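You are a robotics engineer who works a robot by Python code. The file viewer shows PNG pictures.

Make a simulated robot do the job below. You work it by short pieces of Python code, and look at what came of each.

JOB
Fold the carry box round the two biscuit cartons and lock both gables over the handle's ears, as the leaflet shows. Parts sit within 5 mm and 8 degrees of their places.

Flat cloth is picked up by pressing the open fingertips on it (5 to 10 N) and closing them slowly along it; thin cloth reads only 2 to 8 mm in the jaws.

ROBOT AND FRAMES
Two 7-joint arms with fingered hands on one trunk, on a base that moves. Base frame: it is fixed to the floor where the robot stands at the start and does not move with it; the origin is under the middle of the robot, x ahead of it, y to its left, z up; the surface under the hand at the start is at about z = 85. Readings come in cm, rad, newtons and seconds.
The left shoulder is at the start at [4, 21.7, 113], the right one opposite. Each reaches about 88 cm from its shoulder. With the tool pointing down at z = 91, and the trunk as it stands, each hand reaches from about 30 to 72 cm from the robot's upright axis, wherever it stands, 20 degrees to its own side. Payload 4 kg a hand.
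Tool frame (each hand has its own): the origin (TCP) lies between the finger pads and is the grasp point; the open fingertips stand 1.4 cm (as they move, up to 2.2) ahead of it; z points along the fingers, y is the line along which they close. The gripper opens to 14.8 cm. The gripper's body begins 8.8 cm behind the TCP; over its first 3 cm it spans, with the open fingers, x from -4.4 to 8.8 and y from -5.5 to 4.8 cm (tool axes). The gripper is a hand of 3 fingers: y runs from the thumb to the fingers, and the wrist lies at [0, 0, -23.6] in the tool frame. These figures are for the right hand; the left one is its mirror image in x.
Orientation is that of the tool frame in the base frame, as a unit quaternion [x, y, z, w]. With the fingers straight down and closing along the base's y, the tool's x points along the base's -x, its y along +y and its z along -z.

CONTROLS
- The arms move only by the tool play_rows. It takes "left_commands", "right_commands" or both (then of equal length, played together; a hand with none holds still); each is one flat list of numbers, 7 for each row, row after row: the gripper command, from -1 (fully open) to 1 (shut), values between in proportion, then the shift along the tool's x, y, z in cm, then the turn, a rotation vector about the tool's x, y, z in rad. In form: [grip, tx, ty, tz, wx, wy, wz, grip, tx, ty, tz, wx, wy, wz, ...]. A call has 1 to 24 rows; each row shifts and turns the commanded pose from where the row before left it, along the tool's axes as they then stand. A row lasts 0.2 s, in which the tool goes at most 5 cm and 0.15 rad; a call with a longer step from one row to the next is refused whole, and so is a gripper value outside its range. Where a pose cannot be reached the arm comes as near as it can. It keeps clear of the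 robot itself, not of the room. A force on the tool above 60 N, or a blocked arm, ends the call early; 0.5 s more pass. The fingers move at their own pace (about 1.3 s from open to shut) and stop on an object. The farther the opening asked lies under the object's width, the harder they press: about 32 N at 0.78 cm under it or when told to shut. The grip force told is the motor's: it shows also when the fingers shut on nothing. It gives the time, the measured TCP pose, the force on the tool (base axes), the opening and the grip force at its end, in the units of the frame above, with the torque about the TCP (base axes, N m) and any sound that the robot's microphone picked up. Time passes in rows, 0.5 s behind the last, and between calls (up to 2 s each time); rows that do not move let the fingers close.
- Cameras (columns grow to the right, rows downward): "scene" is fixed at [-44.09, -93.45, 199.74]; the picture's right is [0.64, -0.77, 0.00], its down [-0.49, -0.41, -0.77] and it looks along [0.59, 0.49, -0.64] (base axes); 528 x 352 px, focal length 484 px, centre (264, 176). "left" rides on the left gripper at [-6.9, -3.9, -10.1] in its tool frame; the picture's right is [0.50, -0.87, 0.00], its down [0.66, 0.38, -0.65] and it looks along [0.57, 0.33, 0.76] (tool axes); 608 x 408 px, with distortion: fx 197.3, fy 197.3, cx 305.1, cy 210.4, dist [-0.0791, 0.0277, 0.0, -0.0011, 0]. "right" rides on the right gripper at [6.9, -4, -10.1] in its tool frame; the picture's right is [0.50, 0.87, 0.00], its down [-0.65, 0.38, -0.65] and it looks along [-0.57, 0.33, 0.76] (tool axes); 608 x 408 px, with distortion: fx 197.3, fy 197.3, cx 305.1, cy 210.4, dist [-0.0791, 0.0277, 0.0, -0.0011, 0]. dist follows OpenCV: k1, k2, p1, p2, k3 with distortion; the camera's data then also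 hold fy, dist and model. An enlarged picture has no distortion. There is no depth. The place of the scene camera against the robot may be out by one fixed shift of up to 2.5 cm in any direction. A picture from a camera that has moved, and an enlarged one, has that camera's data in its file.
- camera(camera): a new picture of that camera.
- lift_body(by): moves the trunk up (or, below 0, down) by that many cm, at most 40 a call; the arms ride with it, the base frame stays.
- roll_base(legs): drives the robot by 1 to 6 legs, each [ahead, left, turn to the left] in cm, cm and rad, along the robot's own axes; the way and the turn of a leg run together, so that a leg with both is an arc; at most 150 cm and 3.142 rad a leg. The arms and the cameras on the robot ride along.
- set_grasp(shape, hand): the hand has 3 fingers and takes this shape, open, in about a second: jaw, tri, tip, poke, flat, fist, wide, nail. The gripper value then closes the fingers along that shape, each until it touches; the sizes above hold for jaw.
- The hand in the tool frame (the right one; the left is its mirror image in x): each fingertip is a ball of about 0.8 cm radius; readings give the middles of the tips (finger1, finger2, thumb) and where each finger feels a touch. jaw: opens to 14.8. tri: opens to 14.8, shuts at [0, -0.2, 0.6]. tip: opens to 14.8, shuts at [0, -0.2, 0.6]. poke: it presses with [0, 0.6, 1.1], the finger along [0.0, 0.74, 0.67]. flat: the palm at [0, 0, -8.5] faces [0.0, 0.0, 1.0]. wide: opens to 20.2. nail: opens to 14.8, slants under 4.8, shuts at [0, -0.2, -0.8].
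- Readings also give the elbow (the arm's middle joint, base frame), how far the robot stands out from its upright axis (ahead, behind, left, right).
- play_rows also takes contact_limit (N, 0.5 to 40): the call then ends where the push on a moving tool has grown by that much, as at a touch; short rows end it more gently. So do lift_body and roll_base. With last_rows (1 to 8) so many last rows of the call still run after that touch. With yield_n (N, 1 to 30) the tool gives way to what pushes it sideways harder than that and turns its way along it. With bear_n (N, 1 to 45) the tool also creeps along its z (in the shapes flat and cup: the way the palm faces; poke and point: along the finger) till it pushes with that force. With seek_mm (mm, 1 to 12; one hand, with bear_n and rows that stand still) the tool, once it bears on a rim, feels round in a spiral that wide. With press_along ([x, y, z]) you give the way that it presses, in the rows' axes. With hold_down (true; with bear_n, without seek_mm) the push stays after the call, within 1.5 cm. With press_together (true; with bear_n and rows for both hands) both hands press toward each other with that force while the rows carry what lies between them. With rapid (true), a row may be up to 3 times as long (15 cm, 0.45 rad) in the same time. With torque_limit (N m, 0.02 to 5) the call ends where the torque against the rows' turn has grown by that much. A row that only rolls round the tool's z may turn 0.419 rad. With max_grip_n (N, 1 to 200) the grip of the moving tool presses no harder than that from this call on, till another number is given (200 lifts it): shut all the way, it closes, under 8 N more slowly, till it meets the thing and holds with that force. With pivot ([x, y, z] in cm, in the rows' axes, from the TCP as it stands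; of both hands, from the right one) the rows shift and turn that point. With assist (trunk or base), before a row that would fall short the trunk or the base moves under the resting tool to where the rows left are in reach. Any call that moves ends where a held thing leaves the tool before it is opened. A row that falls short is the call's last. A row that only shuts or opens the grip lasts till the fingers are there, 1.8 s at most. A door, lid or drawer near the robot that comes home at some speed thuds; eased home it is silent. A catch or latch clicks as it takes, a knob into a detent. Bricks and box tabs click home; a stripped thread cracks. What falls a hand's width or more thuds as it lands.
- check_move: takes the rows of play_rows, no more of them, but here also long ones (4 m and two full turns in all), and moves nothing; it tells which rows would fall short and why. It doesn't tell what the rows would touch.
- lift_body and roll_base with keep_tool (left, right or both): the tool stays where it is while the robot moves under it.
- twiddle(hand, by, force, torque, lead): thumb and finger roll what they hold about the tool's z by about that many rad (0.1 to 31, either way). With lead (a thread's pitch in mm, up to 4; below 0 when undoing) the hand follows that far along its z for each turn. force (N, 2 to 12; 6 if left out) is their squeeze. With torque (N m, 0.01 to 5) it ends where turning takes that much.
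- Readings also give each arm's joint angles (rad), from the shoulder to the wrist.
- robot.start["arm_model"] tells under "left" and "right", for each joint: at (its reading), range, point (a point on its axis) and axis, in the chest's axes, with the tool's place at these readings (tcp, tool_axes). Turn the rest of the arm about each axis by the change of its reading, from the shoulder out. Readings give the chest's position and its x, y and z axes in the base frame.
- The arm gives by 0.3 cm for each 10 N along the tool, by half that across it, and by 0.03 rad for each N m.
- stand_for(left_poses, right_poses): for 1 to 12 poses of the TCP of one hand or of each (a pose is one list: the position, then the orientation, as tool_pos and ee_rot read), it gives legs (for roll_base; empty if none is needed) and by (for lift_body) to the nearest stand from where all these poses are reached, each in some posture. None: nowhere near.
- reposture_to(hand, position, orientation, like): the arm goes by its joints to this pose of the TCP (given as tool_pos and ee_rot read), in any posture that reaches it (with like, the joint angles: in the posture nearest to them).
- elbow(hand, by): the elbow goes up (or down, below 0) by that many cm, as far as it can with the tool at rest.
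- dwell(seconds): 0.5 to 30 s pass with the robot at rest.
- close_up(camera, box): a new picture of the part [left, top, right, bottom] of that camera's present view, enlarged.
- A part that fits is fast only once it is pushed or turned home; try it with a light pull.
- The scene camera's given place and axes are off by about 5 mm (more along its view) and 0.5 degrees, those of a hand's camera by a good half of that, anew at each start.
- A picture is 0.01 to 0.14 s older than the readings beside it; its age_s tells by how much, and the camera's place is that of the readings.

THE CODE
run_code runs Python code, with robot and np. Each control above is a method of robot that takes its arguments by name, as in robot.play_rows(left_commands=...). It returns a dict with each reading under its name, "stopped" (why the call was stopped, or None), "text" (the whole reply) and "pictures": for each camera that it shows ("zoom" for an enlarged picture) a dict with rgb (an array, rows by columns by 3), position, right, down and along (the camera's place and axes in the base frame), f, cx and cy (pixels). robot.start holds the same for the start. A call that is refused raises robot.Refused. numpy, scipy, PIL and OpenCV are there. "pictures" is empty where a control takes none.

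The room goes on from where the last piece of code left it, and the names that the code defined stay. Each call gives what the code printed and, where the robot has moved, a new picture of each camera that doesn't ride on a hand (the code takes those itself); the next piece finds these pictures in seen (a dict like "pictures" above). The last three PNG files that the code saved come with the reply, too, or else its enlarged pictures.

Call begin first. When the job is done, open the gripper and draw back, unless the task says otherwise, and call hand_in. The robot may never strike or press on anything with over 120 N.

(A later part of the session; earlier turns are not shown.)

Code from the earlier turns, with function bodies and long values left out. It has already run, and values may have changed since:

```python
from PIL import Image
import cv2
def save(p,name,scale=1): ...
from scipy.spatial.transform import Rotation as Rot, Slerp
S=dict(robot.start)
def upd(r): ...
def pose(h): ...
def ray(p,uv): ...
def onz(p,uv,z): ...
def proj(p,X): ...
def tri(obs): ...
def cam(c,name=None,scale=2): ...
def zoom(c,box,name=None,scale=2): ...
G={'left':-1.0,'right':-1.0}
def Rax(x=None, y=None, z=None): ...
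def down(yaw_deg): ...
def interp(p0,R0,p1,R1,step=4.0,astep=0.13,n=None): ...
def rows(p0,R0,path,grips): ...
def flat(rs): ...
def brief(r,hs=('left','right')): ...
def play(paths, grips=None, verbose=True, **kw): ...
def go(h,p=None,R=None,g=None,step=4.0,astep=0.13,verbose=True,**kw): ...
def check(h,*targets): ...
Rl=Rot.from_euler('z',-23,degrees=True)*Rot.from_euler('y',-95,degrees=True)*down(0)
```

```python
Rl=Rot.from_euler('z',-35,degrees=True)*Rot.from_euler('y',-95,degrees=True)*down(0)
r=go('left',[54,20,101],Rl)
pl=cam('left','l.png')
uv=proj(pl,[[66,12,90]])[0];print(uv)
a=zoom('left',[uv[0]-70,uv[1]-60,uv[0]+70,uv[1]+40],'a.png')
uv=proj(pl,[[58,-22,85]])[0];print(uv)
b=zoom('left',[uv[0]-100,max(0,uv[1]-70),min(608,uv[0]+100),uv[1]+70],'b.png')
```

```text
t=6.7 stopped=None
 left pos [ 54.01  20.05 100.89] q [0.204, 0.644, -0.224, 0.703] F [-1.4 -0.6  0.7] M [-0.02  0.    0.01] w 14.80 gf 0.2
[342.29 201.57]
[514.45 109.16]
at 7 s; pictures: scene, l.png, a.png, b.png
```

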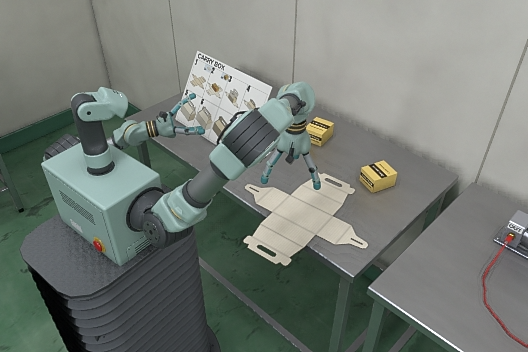

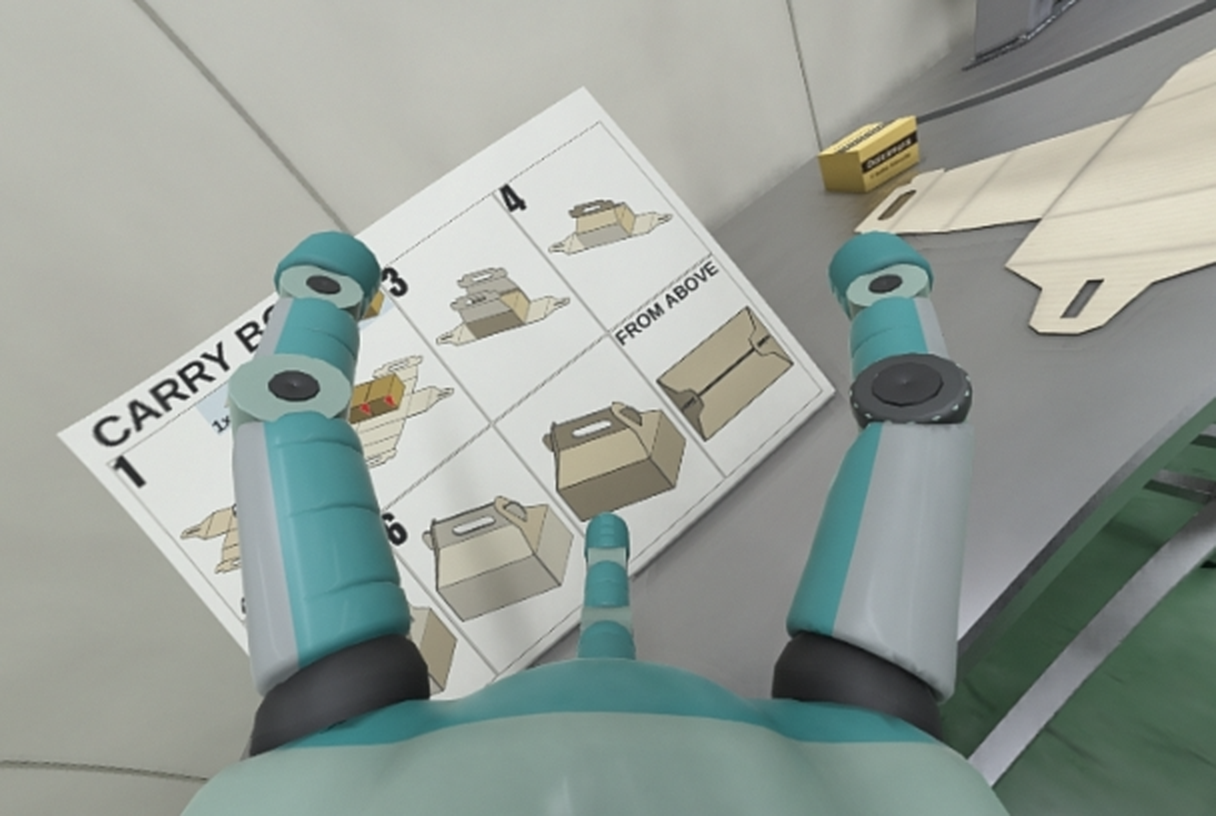

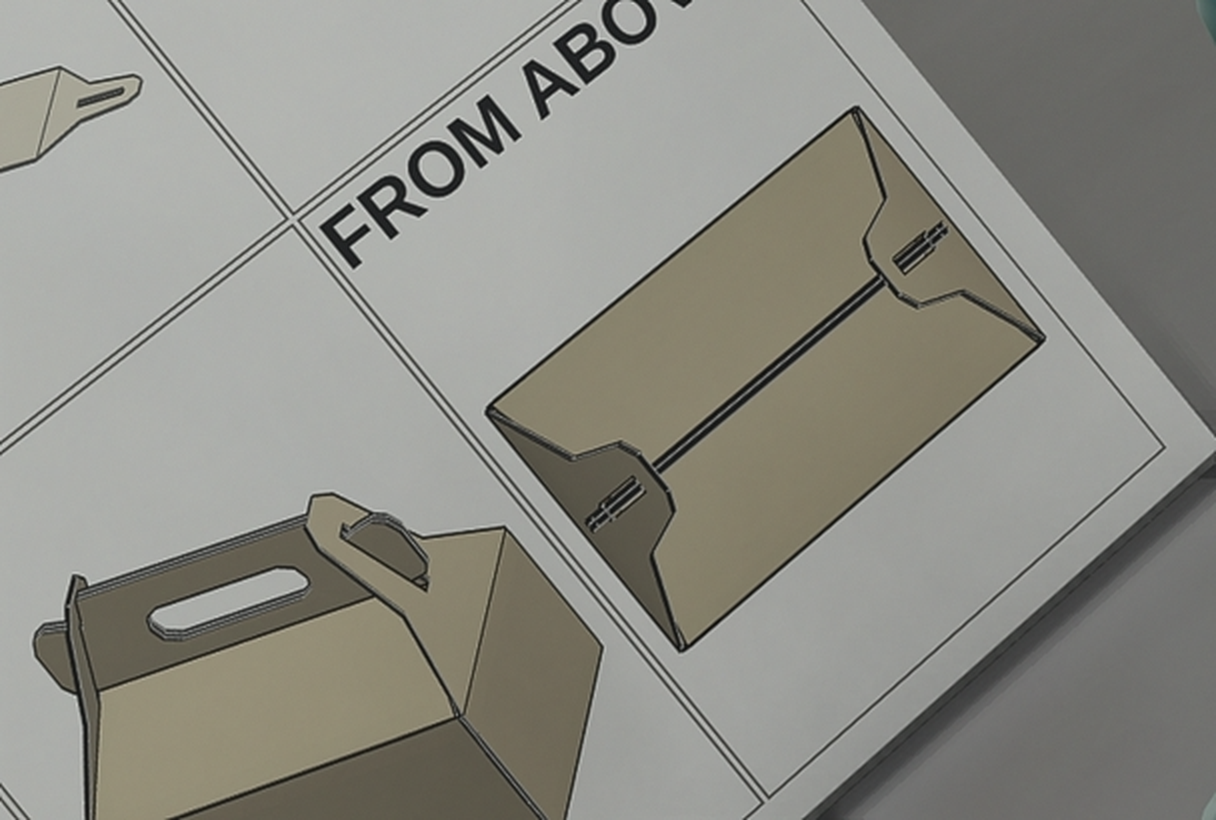

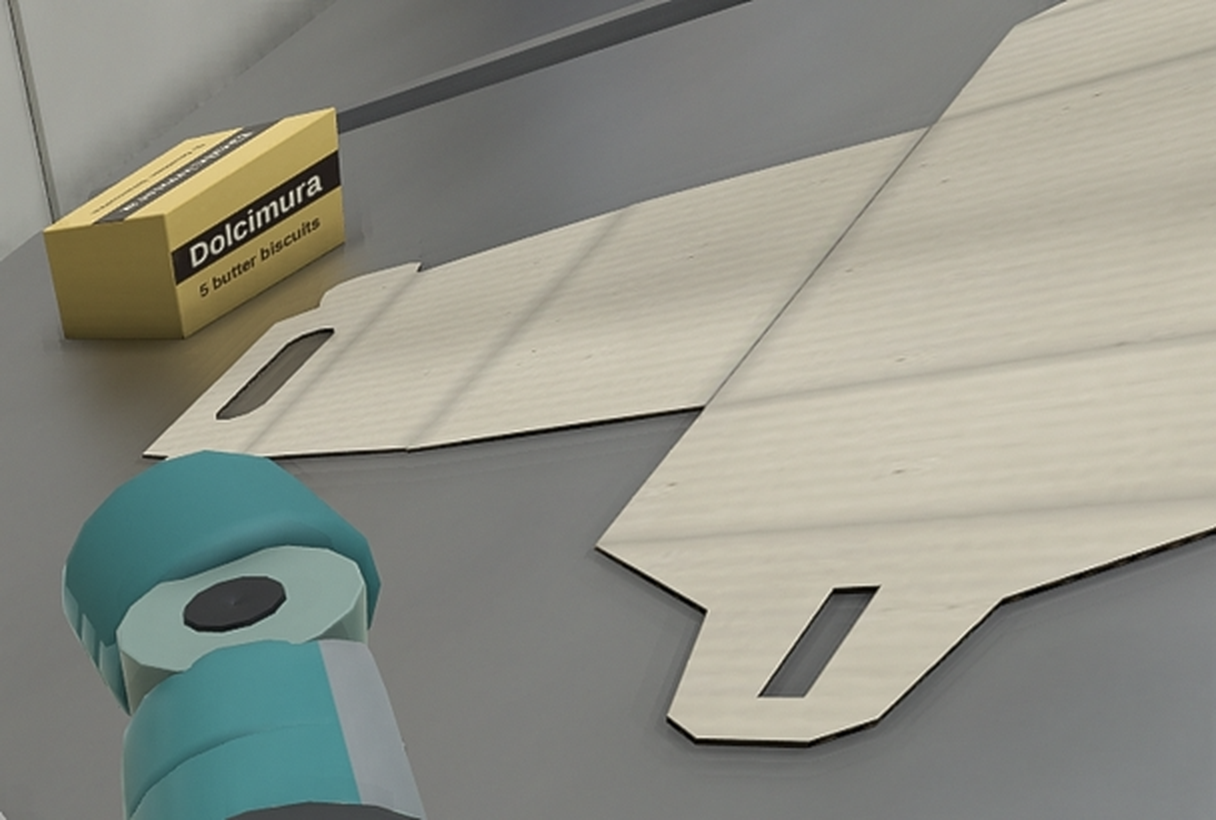

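```python
r=go('left',[42,28,112],down(0))
def grip(h,g,n=1,verbose=False,**kw):
    G[h]=g
    r=upd(robot.play_rows(**{h+'_commands':[g,0,0,0,0,0,0]*n},**kw))
    if verbose: brief(r,(h,)); print(np.array(r[h+'_fingertips']).tolist())
    return r
def shape(h,s):
    r=upd(robot.set_grasp(shape=s,hand=h)); G[h]=-1.0; return r
TIPS={}
for s in ['jaw','tip','nail']:
    r=shape('right',s)
    for g in [-1,-0.5,0,0.25,0.5,0.75,0.9,1]:
        r=grip('right',g)
        TIPS[s,g]=np.array(r['right_fingertips'])
        print(s,g,r['right_grip_width'],r['right_grip_force'],r['right_fingertips'])
print(r['text'])
```

```text
t=10.2 stopped=None
 left pos [ 41.98  27.92 112.14] q [-0.001, 1.0, 0.0, 0.0] F [ 0.2  0.  -1. ] M [-0.01  0.01  0.01] w 14.80 gf 0.1
jaw -1 14.8 0.2 [[7.12, 4.1, 0.61], [-7.13, 4.1, 0.66], [-0.01, -8.13, 0.64]]
jaw -0.5 10.6 0.1 [[5.42, 3.1, 0.62], [-5.45, 3.15, 0.56], [0.0, -6.28, 0.57]]
jaw 0 7.3 0.0 [[3.95, 2.26, 0.6], [-3.89, 2.18, 0.58], [0.03, -4.48, 0.58]]
jaw 0.25 5.48 0.2 [[2.98, 1.87, 0.66], [-2.94, 1.8, 0.61], [-0.01, -3.66, 0.63]]
jaw 0.5 3.63 0.1 [[2.1, 1.19, 0.44], [-2.01, 1.26, 0.47], [-0.07, -2.57, 0.64]]
jaw 0.75 1.82 0.0 [[1.31, 0.73, 0.54], [-1.26, 0.8, 0.52], [0.04, -1.56, 0.61]]
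jaw 0.9 0.8 0.1 [[0.96, 0.54, 0.67], [-0.96, 0.51, 0.6], [0.06, -1.05, 0.47]]
jaw 1 0.0 31.7 [[0.51, 0.33, 0.6], [-0.41, 0.29, 0.57], [0.03, -0.53, 0.52]]
tip -1 14.8 0.0 [[7.1, 4.06, 0.62], [-7.15, 4.14, 0.7], [0.0, -8.3, 0.58]]
tip -0.5 10.77 0.0 [[5.42, 3.07, 0.6], [-5.4, 3.09, 0.6], [-0.02, -6.28, 0.6]]
tip 0 7.22 0.0 [[3.77, 2.12, 0.61], [-3.81, 2.18, 0.53], [-0.06, -4.43, 0.59]]
tip 0.25 5.03 0.1 [[2.66, 1.48, 0.47], [-2.65, 1.44, 0.53], [-0.06, -3.18, 0.47]]
tip 0.5 3.69 0.1 [[2.23, 1.32, 0.63], [-2.22, 1.36, 0.57], [-0.01, -2.57, 0.49]]
tip 0.75 1.79 0.0 [[1.06, 0.59, 0.38], [-1.13, 0.63, 0.36], [0.02, -1.47, 0.44]]
tip 0.9 0.92 0.0 [[0.89, 0.39, 0.55], [-0.9, 0.42, 0.5], [0.01, -1.07, 0.48]]
tip 1 0.01 31.7 [[0.54, 0.26, 0.53], [-0.55, 0.31, 0.49], [-0.03, -0.44, 0.58]]
nail -1 14.8 0.1 [[7.14, 4.17, 0.57], [-7.07, 4.12, 0.6], [0.02, -8.34, 0.67]]
nail -0.5 10.54 0.0 [[5.4, 3.16, 0.58], [-5.42, 3.07, 0.59], [0.07, -6.4, 0.62]]
nail 0 7.15 0.1 [[3.82, 2.24, 0.58], [-3.85, 2.16, 0.64], [0.01, -4.5, 0.6]]
nail 0.25 5.44 0.1 [[2.72, 1.6, -0.52], [-2.65, 1.64, -0.46], [-0.06, -3.18, -0.4]]
nail 0.5 3.86 0.1 [[2.28, 1.37, -0.88], [-2.33, 1.54, -0.77], [-0.02, -2.84, -0.77]]
nail 0.75 1.67 0.1 [[1.43, 0.84, -0.84], [-1.45, 0.86, -0.78], [0.03, -1.7, -0.8]]
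nail 0.9 0.61 0.1 [[0.73, 0.29, -1.12], [-0.59, 0.27, -1.1], [0.04, -0.96, -1.09]]
nail 1 0.0 32.3 [[0.56, 0.3, -0.91], [-0.44, 0.35, -0.94], [-0.01, -0.58, -0.92]]
time_s: 43.6
left_tool_pos: [41.97, 27.91, 112.14]
left_ee_rot: [-0.001, 1.0, 0.0, 0.0]
left_wrist_force: [0.6, -0.8, -0.3]
left_mean force: [0.09, -0.03, 0.04]
left_moment: [-0.02, -0.01, -0.04]
left_grip_width: 14.8
left_grip_force: 0.1
left_shape: jaw
left_fingertips: [[-7.1, 4.1, 0.62], [7.18, 4.11, 0.63], [0.02, -8.17, 0.61]]
left_joint angles: [1.993, 0.894, -1.391, 1.834, -2.225, 2.604, -1.583]
left_elbow: [26.79, 48.58, 123.97]
right_tool_pos: [40.14, -33.1, 112.53]
right_ee_rot: [0.001, 1.0, 0.0, -0.001]
right_wrist_force: [1.0, -1.1, 1.0]
right_mean force: [-0.28, 0.2, 0.22]
right_moment: [0.0, -0.03, -0.01]
right_grip_width: 0.0
right_grip_force: 32.3
right_shape: nail
right_fingertips: [[0.56, 0.3, -0.91], [-0.44, 0.35, -0.94], [-0.01, -0.58, -0.92]]
right_joint angles: [-0.225, 2.555, 0.241, 1.848, -1.084, 1.492, 1.504]
right_elbow: [13.71, -41.09, 142.31]
right joints allow a turn about the tool's z of: [1.396, -4.538]
trunk travel left (down, up): [-30.0, 20.6]
robot x, y, heading: [-0.05, -0.06, 0.002]
stands out: [51.5, 27.6, 55.5, 48.8]
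chest position: [0.37, 0.05, 113.12]
chest axes: [[1.0, 0.0, -0.0036], [0.0, 1.0, -0.0001], [0.0036, 0.0001, 1.0]]
at 44 s; pictures: scene
```

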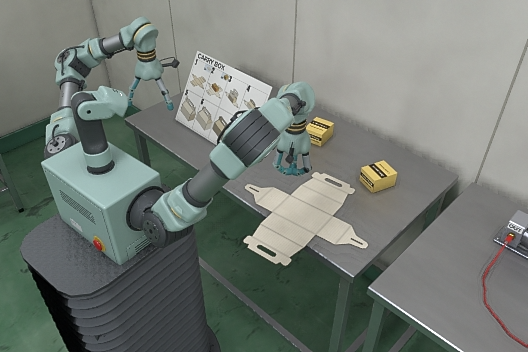

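```python
r=grip('right',0.45,verbose=True)
a=zoom('scene',[260,125,330,185],'a.png')
pr=cam('right','r.png')
b=zoom('right',[220,130,390,260],'b.png')
```

```text
t=44.9 stopped=None
 right pos [ 40.14 -33.1  112.53] q [0.001, 1.0, 0.0, -0.001] F [0.  0.  0.5] M [ 0.    0.01 -0.03] w 3.97 gf 0.1
[[2.44, 1.34, -0.75], [-2.39, 1.34, -0.79], [-0.03, -2.82, -0.78]]
at 45 s; pictures: scene, a.png, r.png, b.png
```

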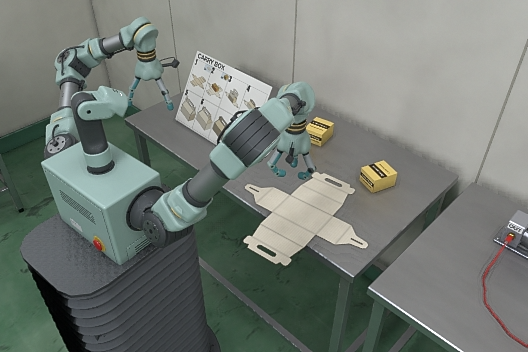

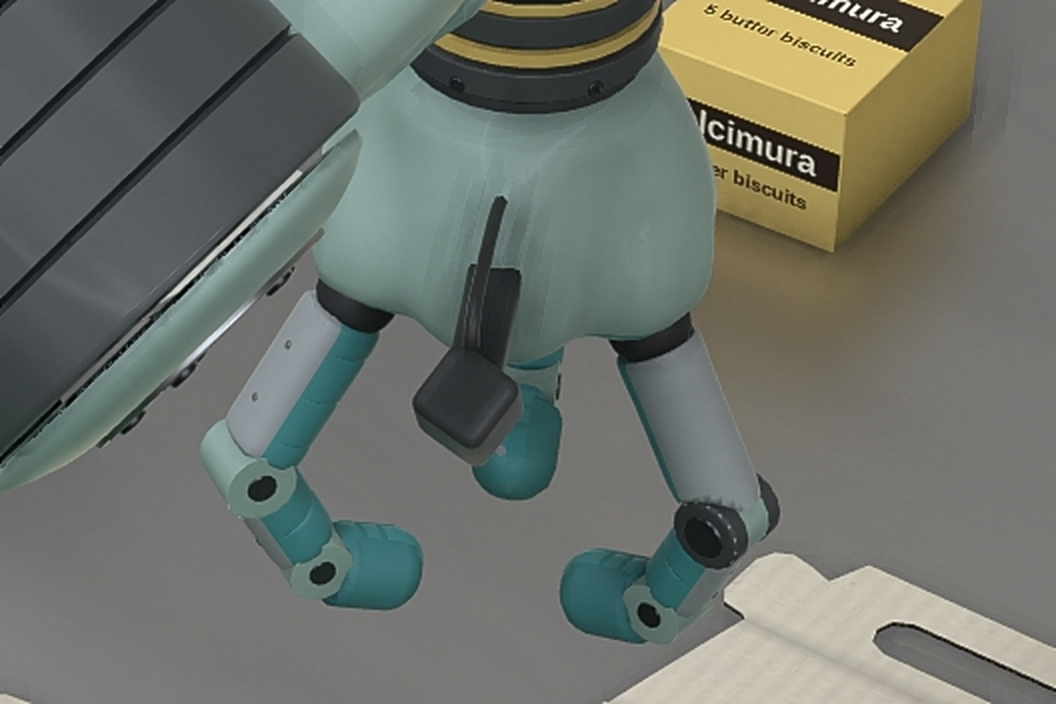

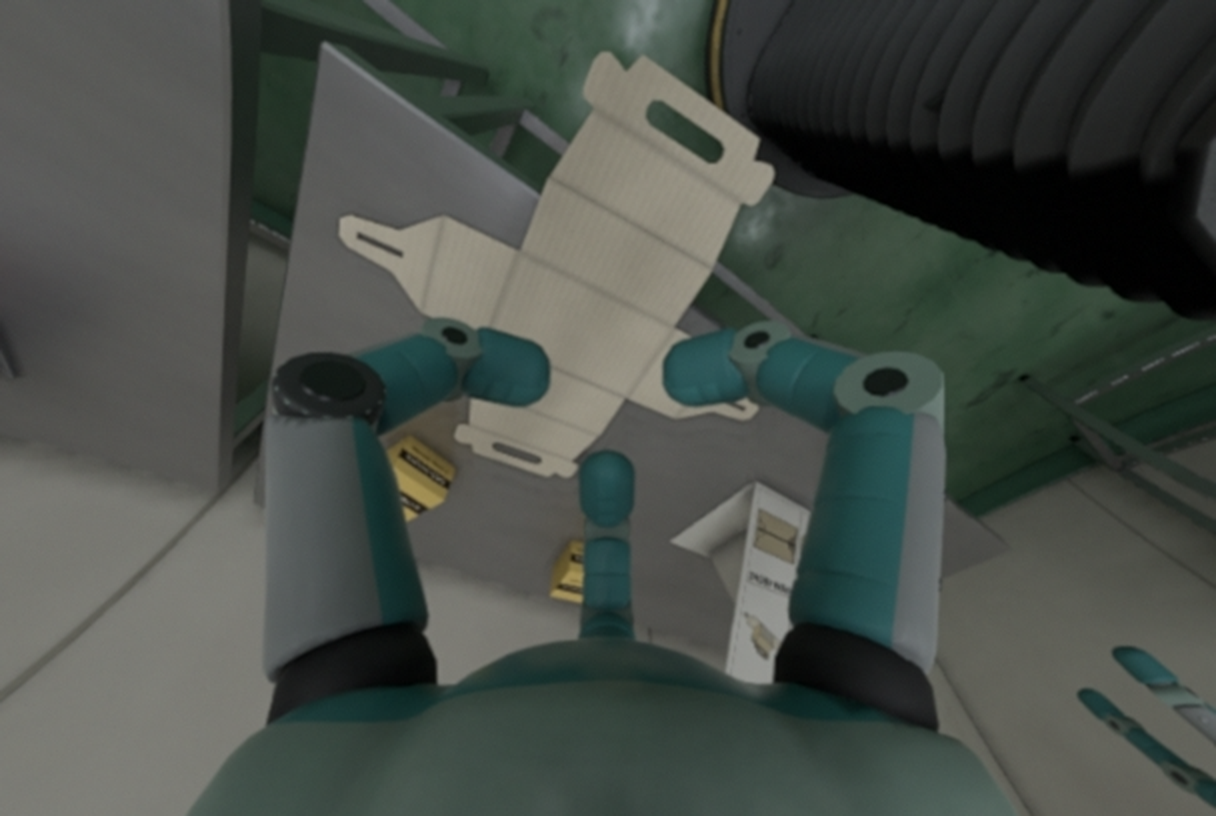

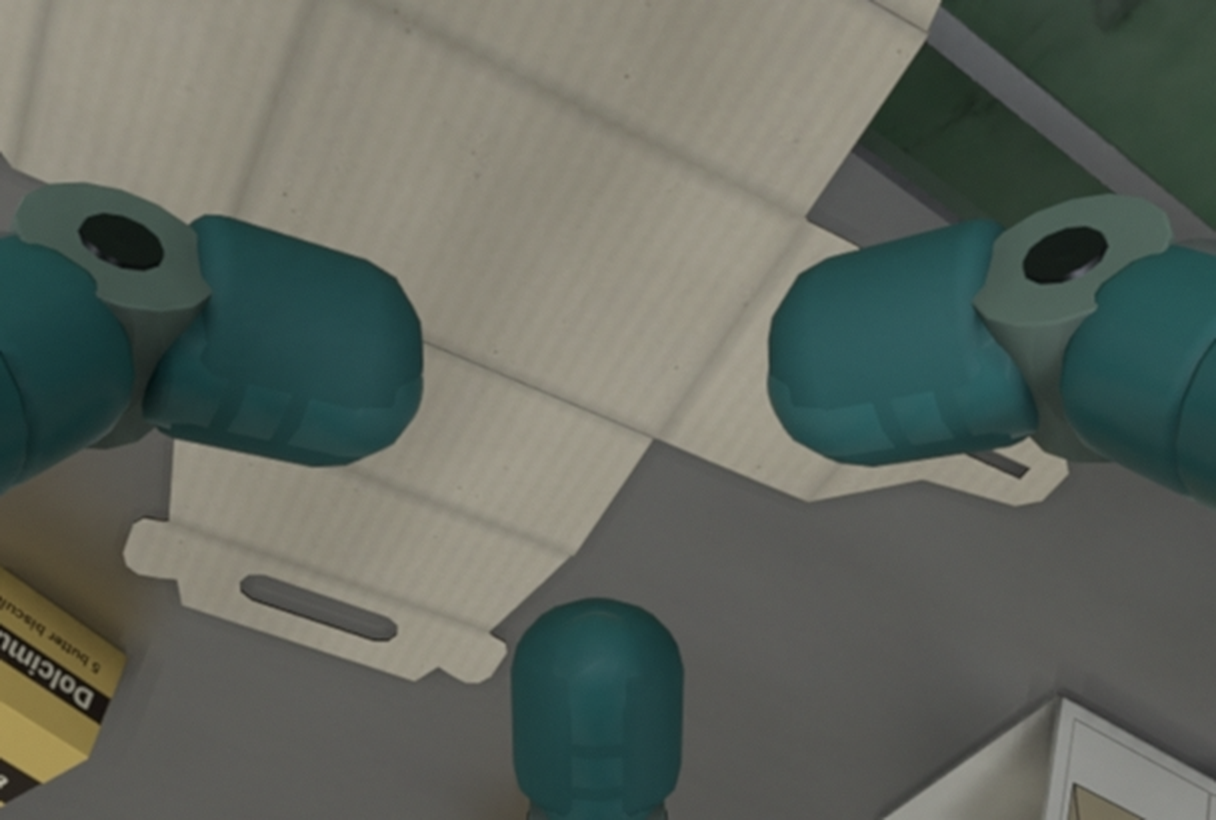

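```python
ims=[]
for s,g in [('poke',-1),('flat',-1),('fist',-1),('jaw',1),('jaw',0.5),('tri',0.5)]:
    r=shape('right',s)
    if g!=-1: r=grip('right',g)
    print(s,g,r['right_grip_width'],r['right_fingertips'])
    a=zoom('scene',[250,120,340,190]); ims.append(a['rgb'])
Image.fromarray(np.vstack([np.hstack(ims[:3]),np.hstack(ims[3:])]).astype(np.uint8)).save('a.png')
r=shape('right','jaw')
```

```text
poke -1 0.02 [[1.53, 0.77, -3.01], [-1.5, 0.85, -3.1], [-0.02, 0.18, 0.51]]
flat -1 0.02 [[1.45, 1.37, 1.54], [-1.61, 0.93, 1.4], [-0.02, 3.13, -0.79]]
fist -1 0.02 [[-1.68, -1.02, -1.87], [1.54, -2.01, -4.14], [-0.04, 3.78, -3.98]]
jaw 1 0.0 [[0.74, 0.38, 0.75], [-0.65, 0.39, 0.64], [-0.09, -0.9, 0.71]]
jaw 0.5 3.53 [[2.19, 1.29, 0.6], [-2.13, 1.13, 0.57], [-0.04, -2.61, 0.57]]
tri 0.5 3.48 [[2.16, 1.29, 0.49], [-2.14, 1.24, 0.64], [0.07, -2.6, 0.6]]
at 63 s; pictures: scene, a.png
```

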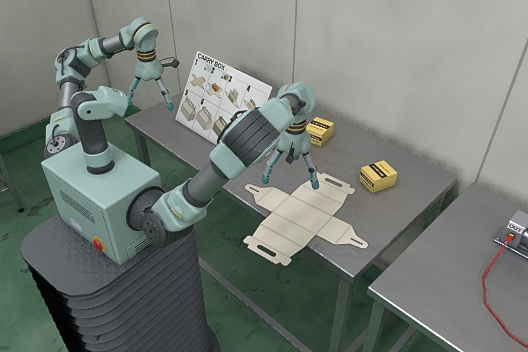

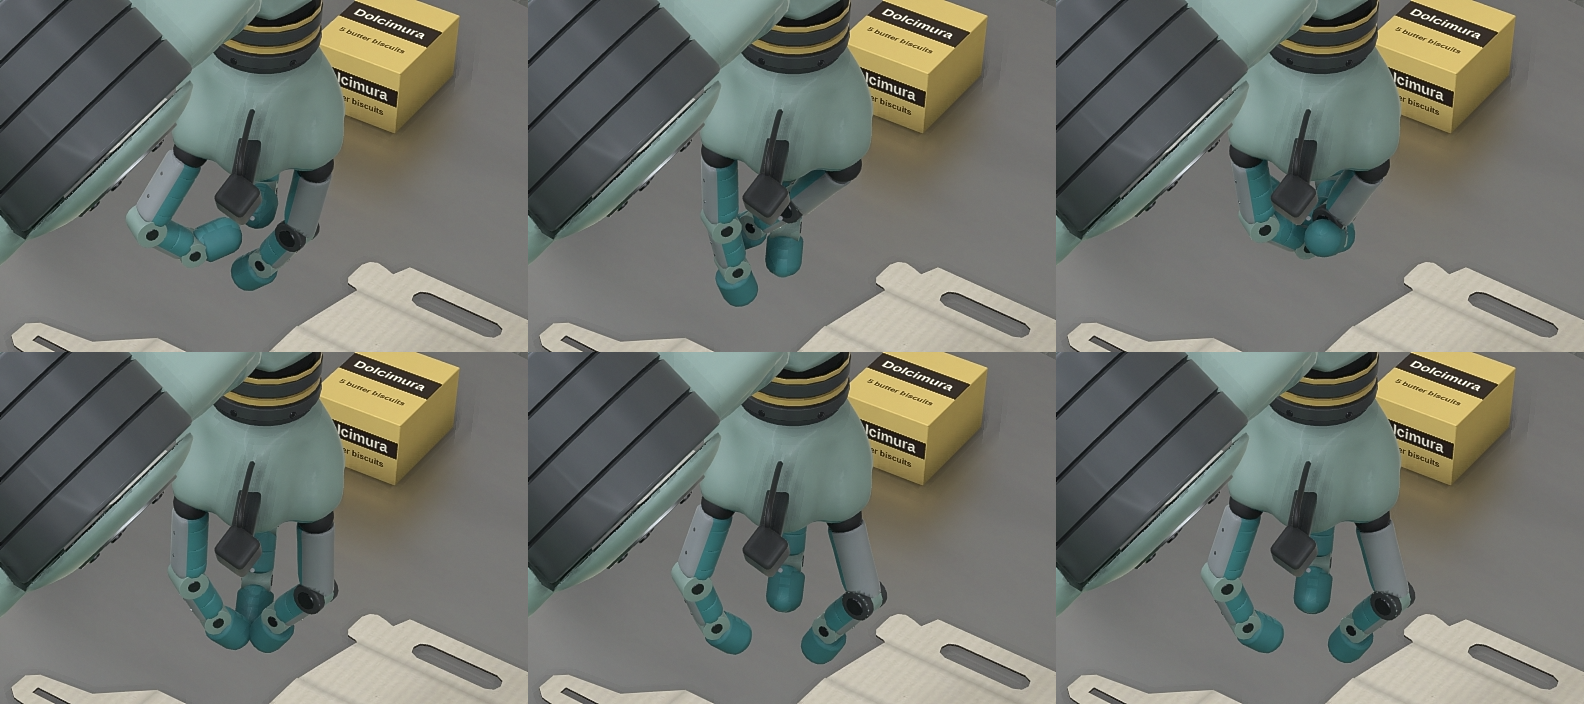

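```python
from PIL import ImageDraw
def planeview(p,O,U,V,ur,vr,res=20,name=None,grid=2,lab=True):
    # image columns along U, rows along V
    O,U,V=map(lambda a:np.array(a,float),(O,U,V))
    us=np.arange(ur[0],ur[1],1/res);vs=np.arange(vr[0],vr[1],1/res)
    uu,vv=np.meshgrid(us,vs)
    X=O+uu[...,None]*U+vv[...,None]*V
    uv=proj(p,X.reshape(-1,3)).reshape(len(vs),len(us),2).astype(np.float32)
    im=cv2.remap(np.asarray(p['rgb']).astype(np.uint8),uv[...,0]-PIXOFF,uv[...,1]-PIXOFF,cv2.INTER_CUBIC)
    return im
PIXOFF=0.5
def ortho(p,z,xr,yr,res=20,name=None,grid=2,marks=()):
    # up = +x, right = -y
    im=planeview(p,[0,0,z],[0,-1,0],[-1,0,0],(-yr[1],-yr[0]),(-xr[1],-xr[0]),res)
    I=Image.fromarray(im);d=ImageDraw.Draw(I)
    if grid:
        for x in range(int(np.ceil(xr[0]/grid))*grid,int(xr[1])+1,grid):
            v=(xr[1]-x)*res; d.text((2,v-5),str(x),fill=(255,255,0))
            for y in range(int(np.ceil(yr[0]/grid))*grid,int(yr[1])+1,grid):
                u=(yr[1]-y)*res; d.ellipse([u-1,v-1,u+1,v+1],fill=(255,0,0))
        for y in range(int(np.ceil(yr[0]/grid))*grid,int(yr[1])+1,grid):
            d.text(((yr[1]-y)*res-8,2),str(y),fill=(255,255,0))
    for poly in marks:
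        d.line([((yr[1]-q[1])*res,(xr[1]-q[0])*res) for q in poly],fill=(0,255,255))
    if name: I.save(name)
    return I
r=go('right',[52,-28,112],Rot.from_euler('y',8,degrees=True)*down(0))
pA=cam('right','r.png')
uv=proj(pA,[[31,-28,85],[78,-28,85],[54,-3,85],[54,-53,85]]);print(uv)
zA=zoom('right',[uv[:,0].min()-15,uv[:,1].min()-15,uv[:,0].max()+15,uv[:,1].max()+15])
ortho(zA,85.15,(28,80),(-56,0),20,'a.png');
```

```text
t=64.4 stopped=None
 right pos [ 52.09 -27.99 112.14] q [0.0, 0.997, 0.0, -0.071] F [-0.2 -0.2  0.3] M [-0.01  0.03 -0.03] w 14.63 gf 0.1
[[366.31 -13.29]
 [243.99 225.55]
 [387.25 190.3 ]
 [142.98  54.24]]
Traceback (most recent call last):
  File "code12", line 31, in <module>
    zA=zoom('right',[uv[:,0].min()-15,uv[:,1].min()-15,uv[:,0].max()+15,uv[:,1].max()+15])
  File "code2", line 40, in zoom
    p=robot.close_up(camera=c,box=[int(b) for b in box])['pictures']['zoom']
      ~~~~~~~~~~~~~~^^^^^^^^^^^^^^^^^^^^^^^^^^^^^^^^^^^^
Refused: -28 is not a number from 0 to 408
at 64 s; pictures: scene, r.png
```

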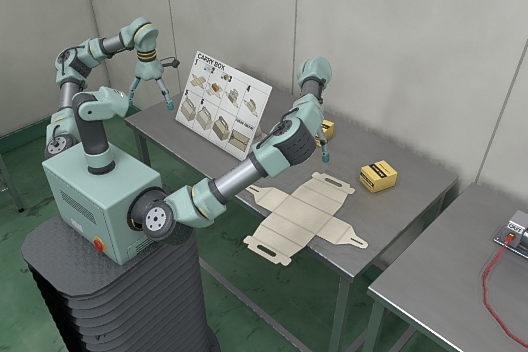

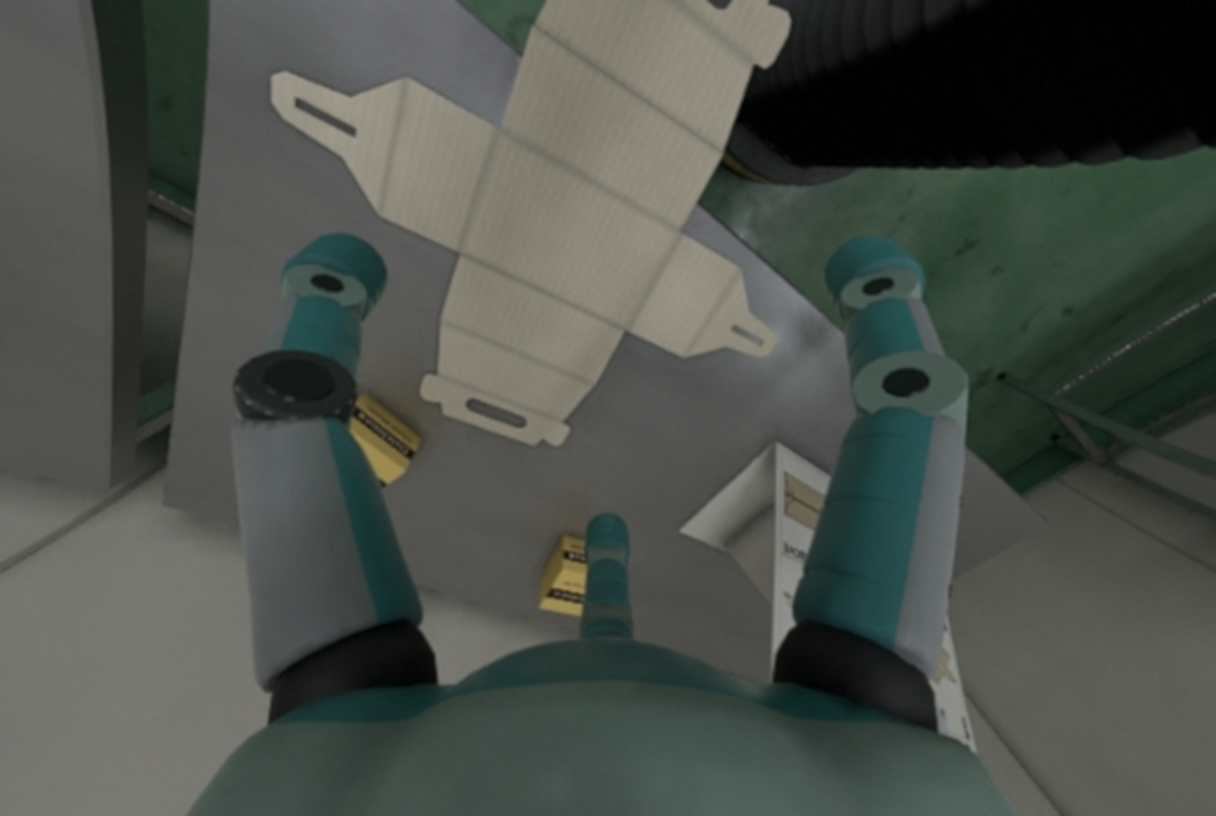

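```python
SZ={'scene':(528,352),'left':(608,408),'right':(608,408)}
def zoomat(c,X,m=8,name=None,scale=2,p=None):
    p=p or cam(c); uv=proj(p,X); W,H=SZ[c]
    b=[uv[:,0].min()-m,uv[:,1].min()-m,uv[:,0].max()+m,uv[:,1].max()+m]
    b=[np.clip(b[0],0,W-12),np.clip(b[1],0,H-12),np.clip(b[2],12,W),np.clip(b[3],12,H)]
    return zoom(c,b,name,scale)
def boxpts(xr,yr,zr): return [[x,y,z] for x in xr for y in yr for z in zr]
zA1=zoomat('right',boxpts((46,62),(-54,-34),(85,)),p=pA)
ortho(zA1,85.15,(46,62),(-55,-33),50,'a.png',grid=1);
zA2=zoomat('right',boxpts((57,79),(-39,-17),(85,)),p=pA)
ortho(zA2,85.15,(57,79),(-39,-17),40,'b.png',grid=1);
zA3=zoomat('right',boxpts((46,62),(-22,-2),(85,)),p=pA)
ortho(zA3,85.15,(46,62),(-23,-1),50,'c.png',grid=1);
```

```text
at 64 s; pictures: a.png, b.png, c.png
```

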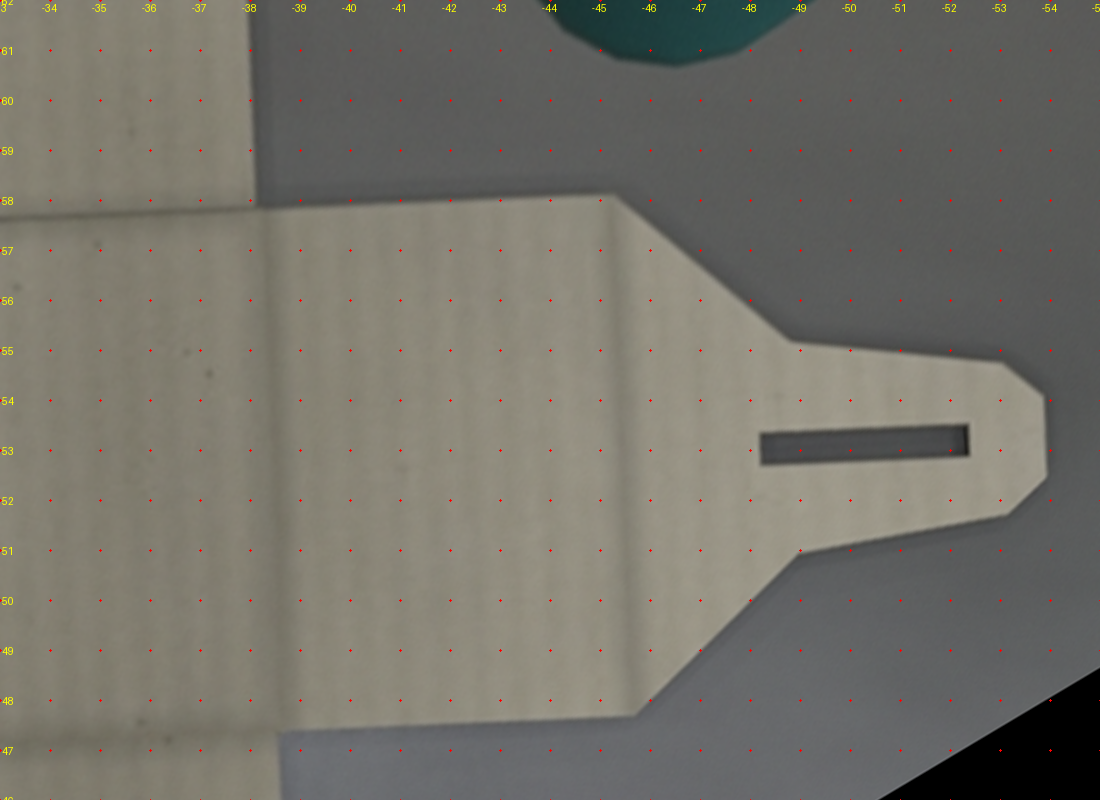

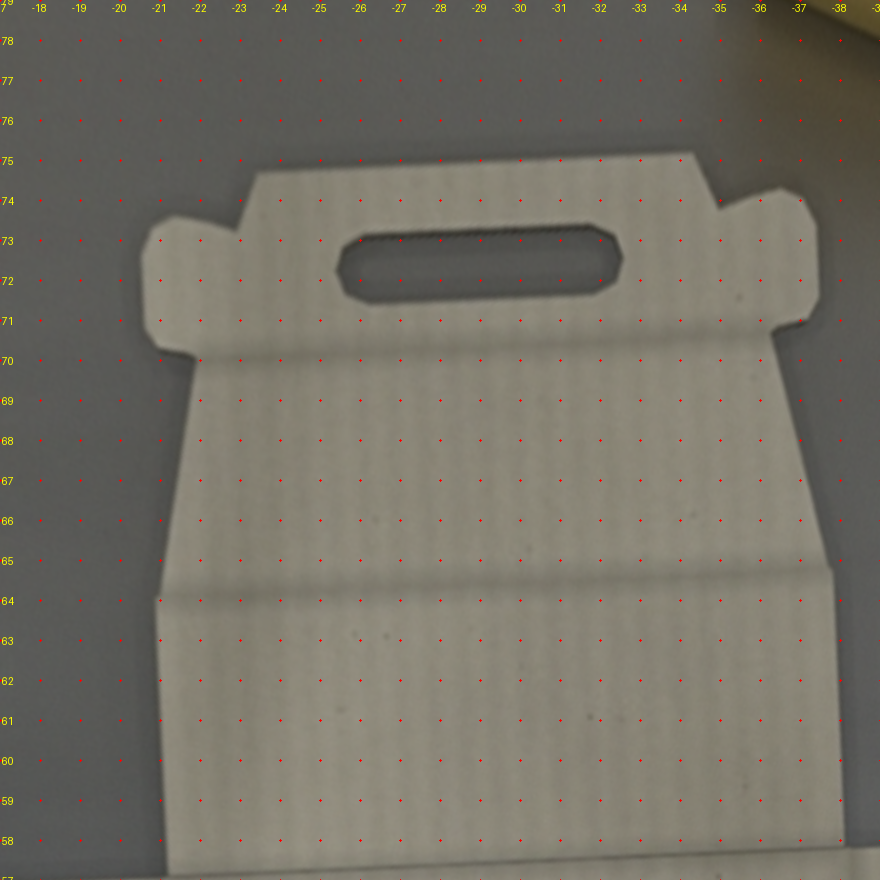

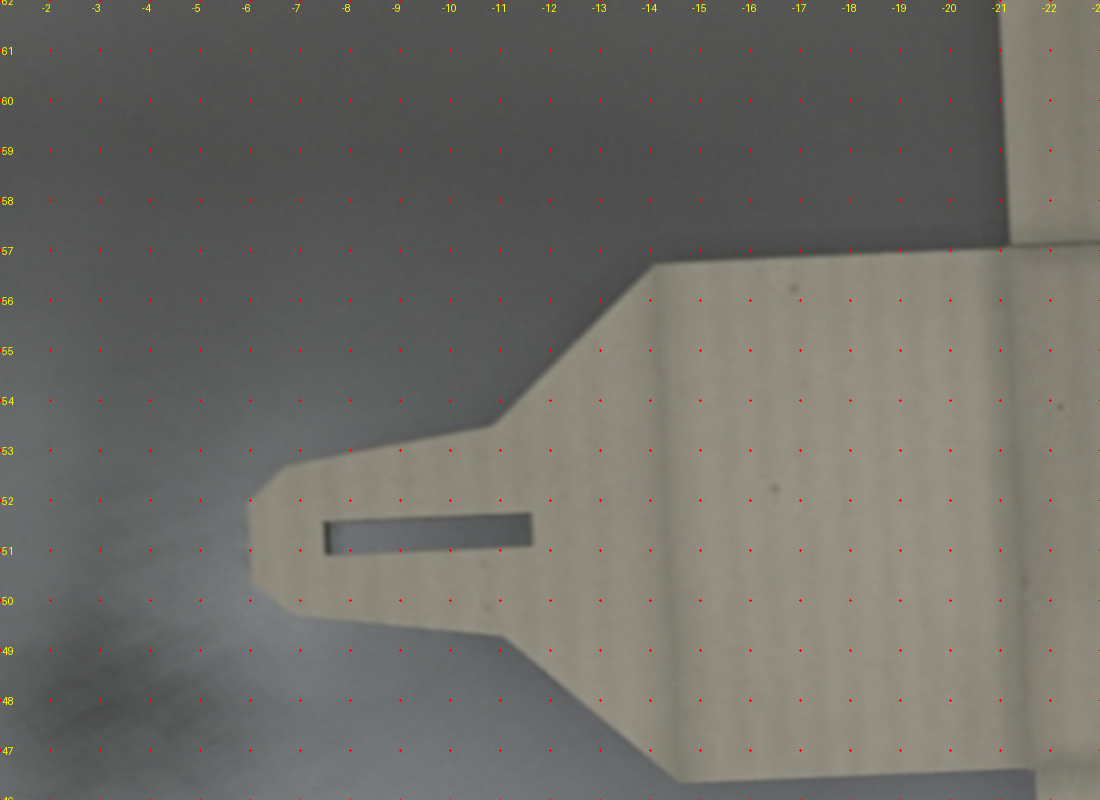

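```python
r=go('right',[64,-47,92],down(0),g=0.9)
r=go('right',[64,-47,87.5],down(0))
r=go('right',[64,-47,85],down(0),step=0.2,contact_limit=2)
print(r['text'])
r=upd(robot.dwell(seconds=0.6)); print(r['right_tool_pos'],r['right_mean force'],r['right_fingertips'])
pB=cam('right','r.png')
```

```text
t=67.3 stopped=None
 right pos [ 61.07 -42.4   96.56] q [-0.001, 1.0, 0.002, -0.015] F [-0.1  0.4 -0.2] M [-0.02 -0.03  0.05] w 0.94 gf 0.0
t=68.1 stopped=None
 right pos [ 61.19 -42.83  95.64] q [-0.001, 1.0, 0.001, -0.011] F [ 0.6  0.4 -0.6] M [ 0.01 -0.06  0.02] w 0.69 gf 0.0
t=72.3 stopped=None
 right pos [ 61.19 -43.68  93.84] q [-0.001, 1.0, 0.0, 0.0] F [ 0.5 -0.5  0.3] M [ 0.01 -0.03 -0.01] w 0.69 gf 0.0
time_s: 72.3
left_tool_pos: [42.21, 27.89, 112.26]
left_ee_rot: [-0.001, 1.0, 0.001, 0.0]
left_wrist_force: [0.3, 0.6, 0.2]
left_moment: [0.0, -0.03, -0.02]
left_grip_width: 14.8
left_grip_force: 0.1
left_shape: jaw
left_fingertips: [[-7.1, 4.1, 0.62], [7.18, 4.11, 0.63], [0.02, -8.17, 0.61]]
left_joint angles: [1.993, 0.895, -1.389, 1.838, -2.225, 2.604, -1.581]
left_elbow: [26.63, 48.48, 123.87]
right_tool_pos: [61.19, -43.68, 93.84]
right_ee_rot: [-0.001, 1.0, 0.0, 0.0]
right_wrist_force: [0.5, -0.5, 0.3]
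right_moment: [0.01, -0.03, -0.01]
right_grip_width: 0.69
right_grip_force: 0.0
right_shape: jaw
right_fingertips: [[1.03, 0.61, 0.61], [-1.05, 0.59, 0.58], [0.0, -1.12, 0.69]]
right_joint angles: [-1.154, 2.543, 0.572, 0.871, -1.241, 1.527, 1.1]
right_elbow: [33.28, -40.97, 123.46]
right hand out of reach, approached as far as the arm can: row 5 (row 5: joint 1, 2 at its end (1 is at the shoulder); short by 0.4 cm and 0.0 rad)
right joints allow a turn about the tool's z of: [1.92, -4.014]
trunk travel left (down, up): [-30.0, 20.6]
robot x, y, heading: [-0.05, -0.06, 0.002]
stands out: [66.9, 27.6, 55.5, 49.8]
chest position: [0.49, -0.13, 113.04]
chest axes: [[1.0, 0.0, -0.0047], [0.0, 1.0, 0.0001], [0.0047, -0.0001, 1.0]]
[61.21, -43.68, 93.81] [0.03, 0.16, 0.15] [[1.03, 0.61, 0.61], [-1.05, 0.59, 0.58], [0.0, -1.12, 0.69]]
at 73 s; pictures: scene, r.png
```

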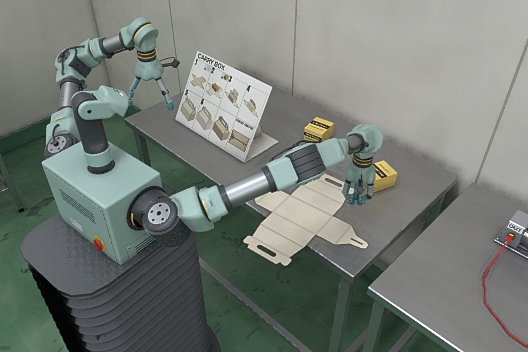

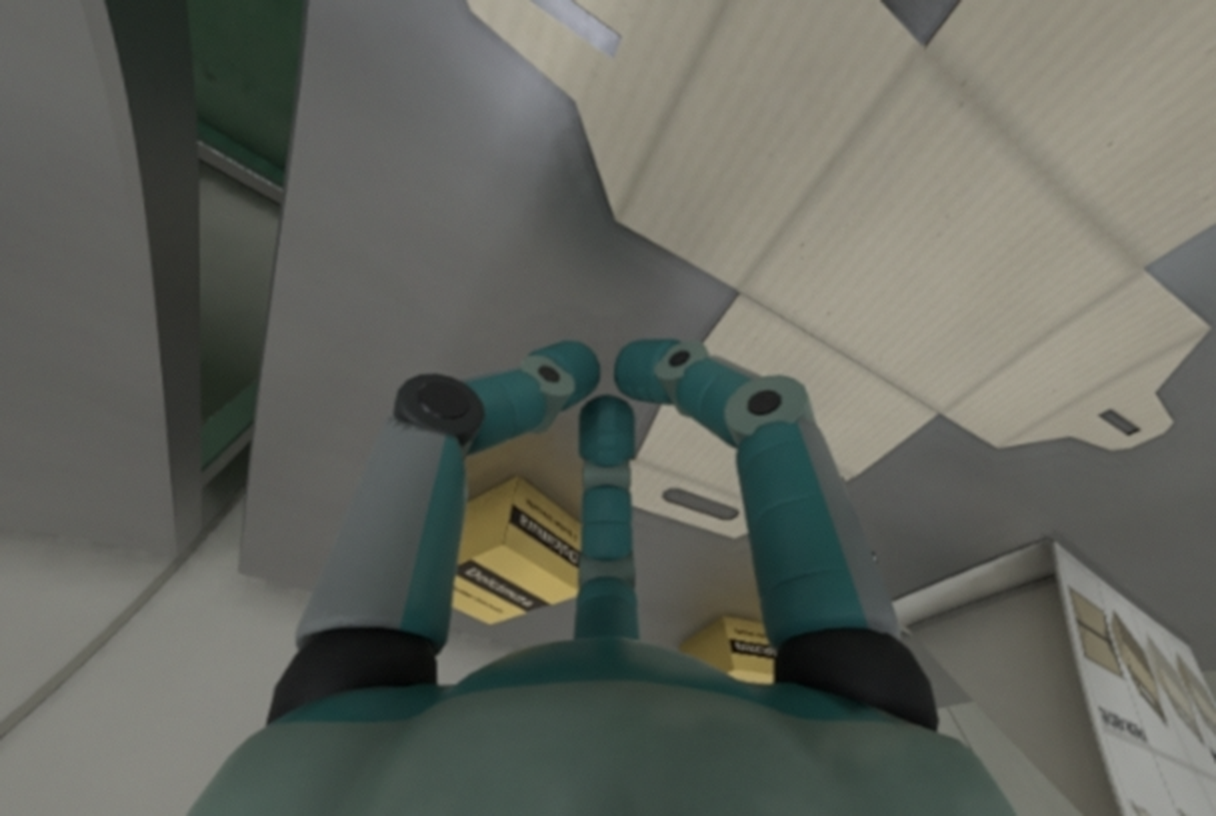

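```python
AM=robot.start['arm_model']
def rotm(a,t):
    K=np.array([[0,-a[2],a[1]],[a[2],0,-a[0]],[-a[1],a[0],0]]);return np.eye(3)+np.sin(t)*K+(1-np.cos(t))*K@K
MOD={h:dict(at=np.array(AM[h]['at']),rng=np.array(AM[h]['range']),pt=np.array(AM[h]['point']),ax=np.array([np.array(a)/np.linalg.norm(a) for a in AM[h]['axis']]),tcp=np.array(AM[h]['tcp']),T=Rot.from_matrix(np.array(AM[h]['tool_axes']).T).as_matrix()) for h in AM}
def fk(h,q):
    m=MOD[h];R=np.eye(3);t=np.zeros(3);P=[];A=[]
    for i in range(7):
        P.append(R@m['pt'][i]+t);A.append(R@m['ax'][i])
        Ri=rotm(m['ax'][i],q[i]-m['at'][i]);ti=m['pt'][i]-Ri@m['pt'][i]
        t=R@ti+t;R=R@Ri
    return R@m['tcp']+t,R@m['T'],np.array(P),np.array(A)
def chest(): return np.array(S['chest position']),np.array(S['chest axes']).T
def ik(h,p,Rm,q0,ch=None,it=80,pull=0.0):
    c,C=ch or chest();p=C.T@(np.array(p)-c);Rm=C.T@Rm
    m=MOD[h];q=np.array(q0,float);lo,hi=m['rng'].T
    for k in range(it):
        t,R,P,A=fk(h,q)
        e=np.r_[(p-t)/30,Rot.from_matrix(Rm@R.T).as_rotvec()]
        if np.abs(e).max()<3e-4 and (pull==0 or k>40): return q,True
        J=np.vstack([np.cross(A,t-P).T/30,A.T])
        Ji=J.T@np.linalg.inv(J@J.T+1e-3*np.eye(6))
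        dq=Ji@e
        if pull and k<40:
            u=(q-(lo+hi)/2)/((hi-lo)/2); dq+=(np.eye(7)-Ji@J)@(-pull*u**5)
        s=np.abs(dq).max()
        if s>0.4:dq*=0.4/s
        q=np.clip(q+dq,lo,hi)
    return q,False
def margin(h,q): lo,hi=MOD[h]['rng'].T; return np.minimum(q-lo,hi-q).min()
def iks(h,p,R,ch=None,n=30,show=6,seed=0):
    rg=np.random.default_rng(seed);lo,hi=MOD[h]['rng'].T;out=[]
    c,C=ch or chest()
    for i in range(n):
        q,ok=ik(h,p,R.as_matrix(),rg.uniform(lo,hi),ch,pull=0.5)
        if ok and not any(np.abs(q-o).max()<0.4 for o in out): out.append(q)
    out.sort(key=lambda q:-margin(h,q))
    for q in out[:show]: print('  ',q,'m %.2f'%margin(h,q),'elbow',C@fk(h,q)[2][3]+c)
    return out
for h in ('left','right'):
    t,R,P,A=fk(h,np.array(S[h+'_joint angles']));c,C=chest();print(C@t+c,S[h+'_tool_pos'],C@P[3]+c,S[h+'_elbow'])
iks('right',[55,-40,90],down(0));print()
iks('right',[50,-30,90],down(0));print()
iks('left',[50,30,90],down(0));
_brief=brief
def brief(r,hs=('left','right')):
    _brief(r,hs)
    for ln in r['text'].split('\n'):
        if not any(ln.startswith(k) for k in('time_s','left_','right_','trunk travel','robot x','stands out','chest ','left joints allow','right joints allow')): print('  !',ln)
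```

```text
[ 41.7   27.74 112.4 ] [42.21, 27.89, 112.26] [ 26.85  48.12 123.92] [26.63, 48.48, 123.87]
[ 60.89 -43.8   94.  ] [61.21, -43.68, 93.81] [ 33.59 -41.07 123.31] [33.5, -41.05, 123.21]
   [ 1.72  0.91 -1.8   1.36 -2.01  1.78  1.45] m 0.76 elbow [ 28.62 -48.93 115.93]
   [ 1.54  0.92 -1.5   1.36  2.19 -1.97 -0.49] m 0.68 elbow [ 28.6  -49.09 112.5 ]
   [ 1.64 -0.23  1.66  1.36  0.92  1.82 -0.12] m 0.17 elbow [ 40.28 -16.31 115.13]
   [ 1.59 -0.24  1.59  1.36 -0.98 -1.9  -2.09] m 0.17 elbow [ 40.32 -16.23 113.76]
   [-1.03  2.44  0.52  1.36 -1.3   1.25  1.5 ] m 0.12 elbow [ 30.17 -44.35 125.64]
   [-1.1   2.36  0.7   1.36  2.43 -1.37 -0.85] m 0.05 elbow [ 29.58 -46.06 123.47]

   [ 1.71  0.89 -1.77  1.74 -2.05  1.77  1.85] m 0.78 elbow [ 29.14 -48.43 116.09]
   [ 1.61  0.9  -1.61  1.74  2.2  -1.89 -0.13] m 0.67 elbow [ 29.14 -48.59 113.88]
   [-1.02  2.42  0.7   1.74  2.29 -1.25 -0.49] m 0.13 elbow [ 29.74 -44.55 126.17]
   [-0.98  2.46  0.61  1.74 -1.46  1.17  1.95] m 0.11 elbow [ 29.91 -43.49 127.55]

   [ 1.74  0.9  -1.81  1.73 -2.02  1.75 -1.29] m 0.76 elbow [ 29.    48.16 116.63]
   [ 1.88  0.86 -2.03  1.73  2.21 -1.58  2.85] m 0.16 elbow [ 29.11  47.45 119.75]
   [-0.98  2.45  0.61  1.73 -1.47  1.18 -1.2 ] m 0.11 elbow [ 29.79  43.36 127.46]
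   [-0.95  2.48  0.56  1.73  2.35 -1.13  2.55] m 0.08 elbow [ 29.94  42.57 128.36]
   [ 1.19  0.83 -0.98  1.73  2.31 -2.46 -2.97] m 0.04 elbow [ 29.38  46.74 104.95]
   [ 2.18 -0.23  2.57  1.73  0.64  0.93 -2.72] m 0.00 elbow [ 35.04  14.84 131.63]
at 73 s; pictures: none, as the robot has not moved
```

```python
r=go('right',[48,-38,112],down(0))
sol=iks('right',[45,-38,112],down(0))
q,ok=ik('right',[45,-38,112],down(0).as_matrix(),[2.0,0.9,-1.5,1.8,-2.2,2.5,1.6],pull=0.3);print(q,ok)
def repost(h,p,R,like=None):
    kw={} if like is None else dict(like=[float(x) for x in like])
    r=upd(robot.reposture_to(hand=h,position=[float(x) for x in p],orientation=[float(x) for x in R.as_quat()],**kw)); brief(r,(h,)); print(r[h+'_joint angles']); return r
r=repost('right',[45,-38,112],down(0),q)
```

```text
t=74.8 stopped=None
 right pos [ 47.85 -37.94 111.75] q [-0.001, 1.0, 0.0, 0.001] F [-0.1 -0.3  0.6] M [ 0.   -0.06 -0.01] w 0.69 gf 0.1
   [ 2.34  0.98 -1.97  1.6  -1.98  2.28  1.33] m 0.58 elbow [ 21.21 -50.43 127.8 ]
   [-0.49  2.33  0.59  1.6  -1.5   1.85  1.4 ] m 0.24 elbow [ 18.57 -47.07 135.01]
   [-0.55  2.28  0.72  1.6   2.79 -1.94 -0.48] m 0.07 elbow [ 19.08 -48.18 133.29]
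   [ 2.17 -0.33  1.72  1.6  -1.49 -1.98 -2.16] m 0.07 elbow [ 33.61 -12.67 132.65]
   [ 2.16 -0.33  1.71  1.6   0.36  1.99 -0.33] m 0.07 elbow [ 33.71 -12.64 132.49]
   [ 2.35  0.98 -1.99  1.6   2.81 -2.26 -0.17] m 0.05 elbow [ 21.11 -50.38 128.02]
[ 2.34  0.98 -1.97  1.6  -1.98  2.28  1.33] True
t=81.1 stopped=None
 right pos [ 44.89 -37.95 112.07] q [0.002, 1.0, 0.001, 0.0] F [-0.7  0.8  0.5] M [-0.01  0.01  0.01] w 0.69 gf 0.1
[2.334, 0.99, -1.948, 1.613, -2.0, 2.304, 1.326]
at 81 s; pictures: scene
```

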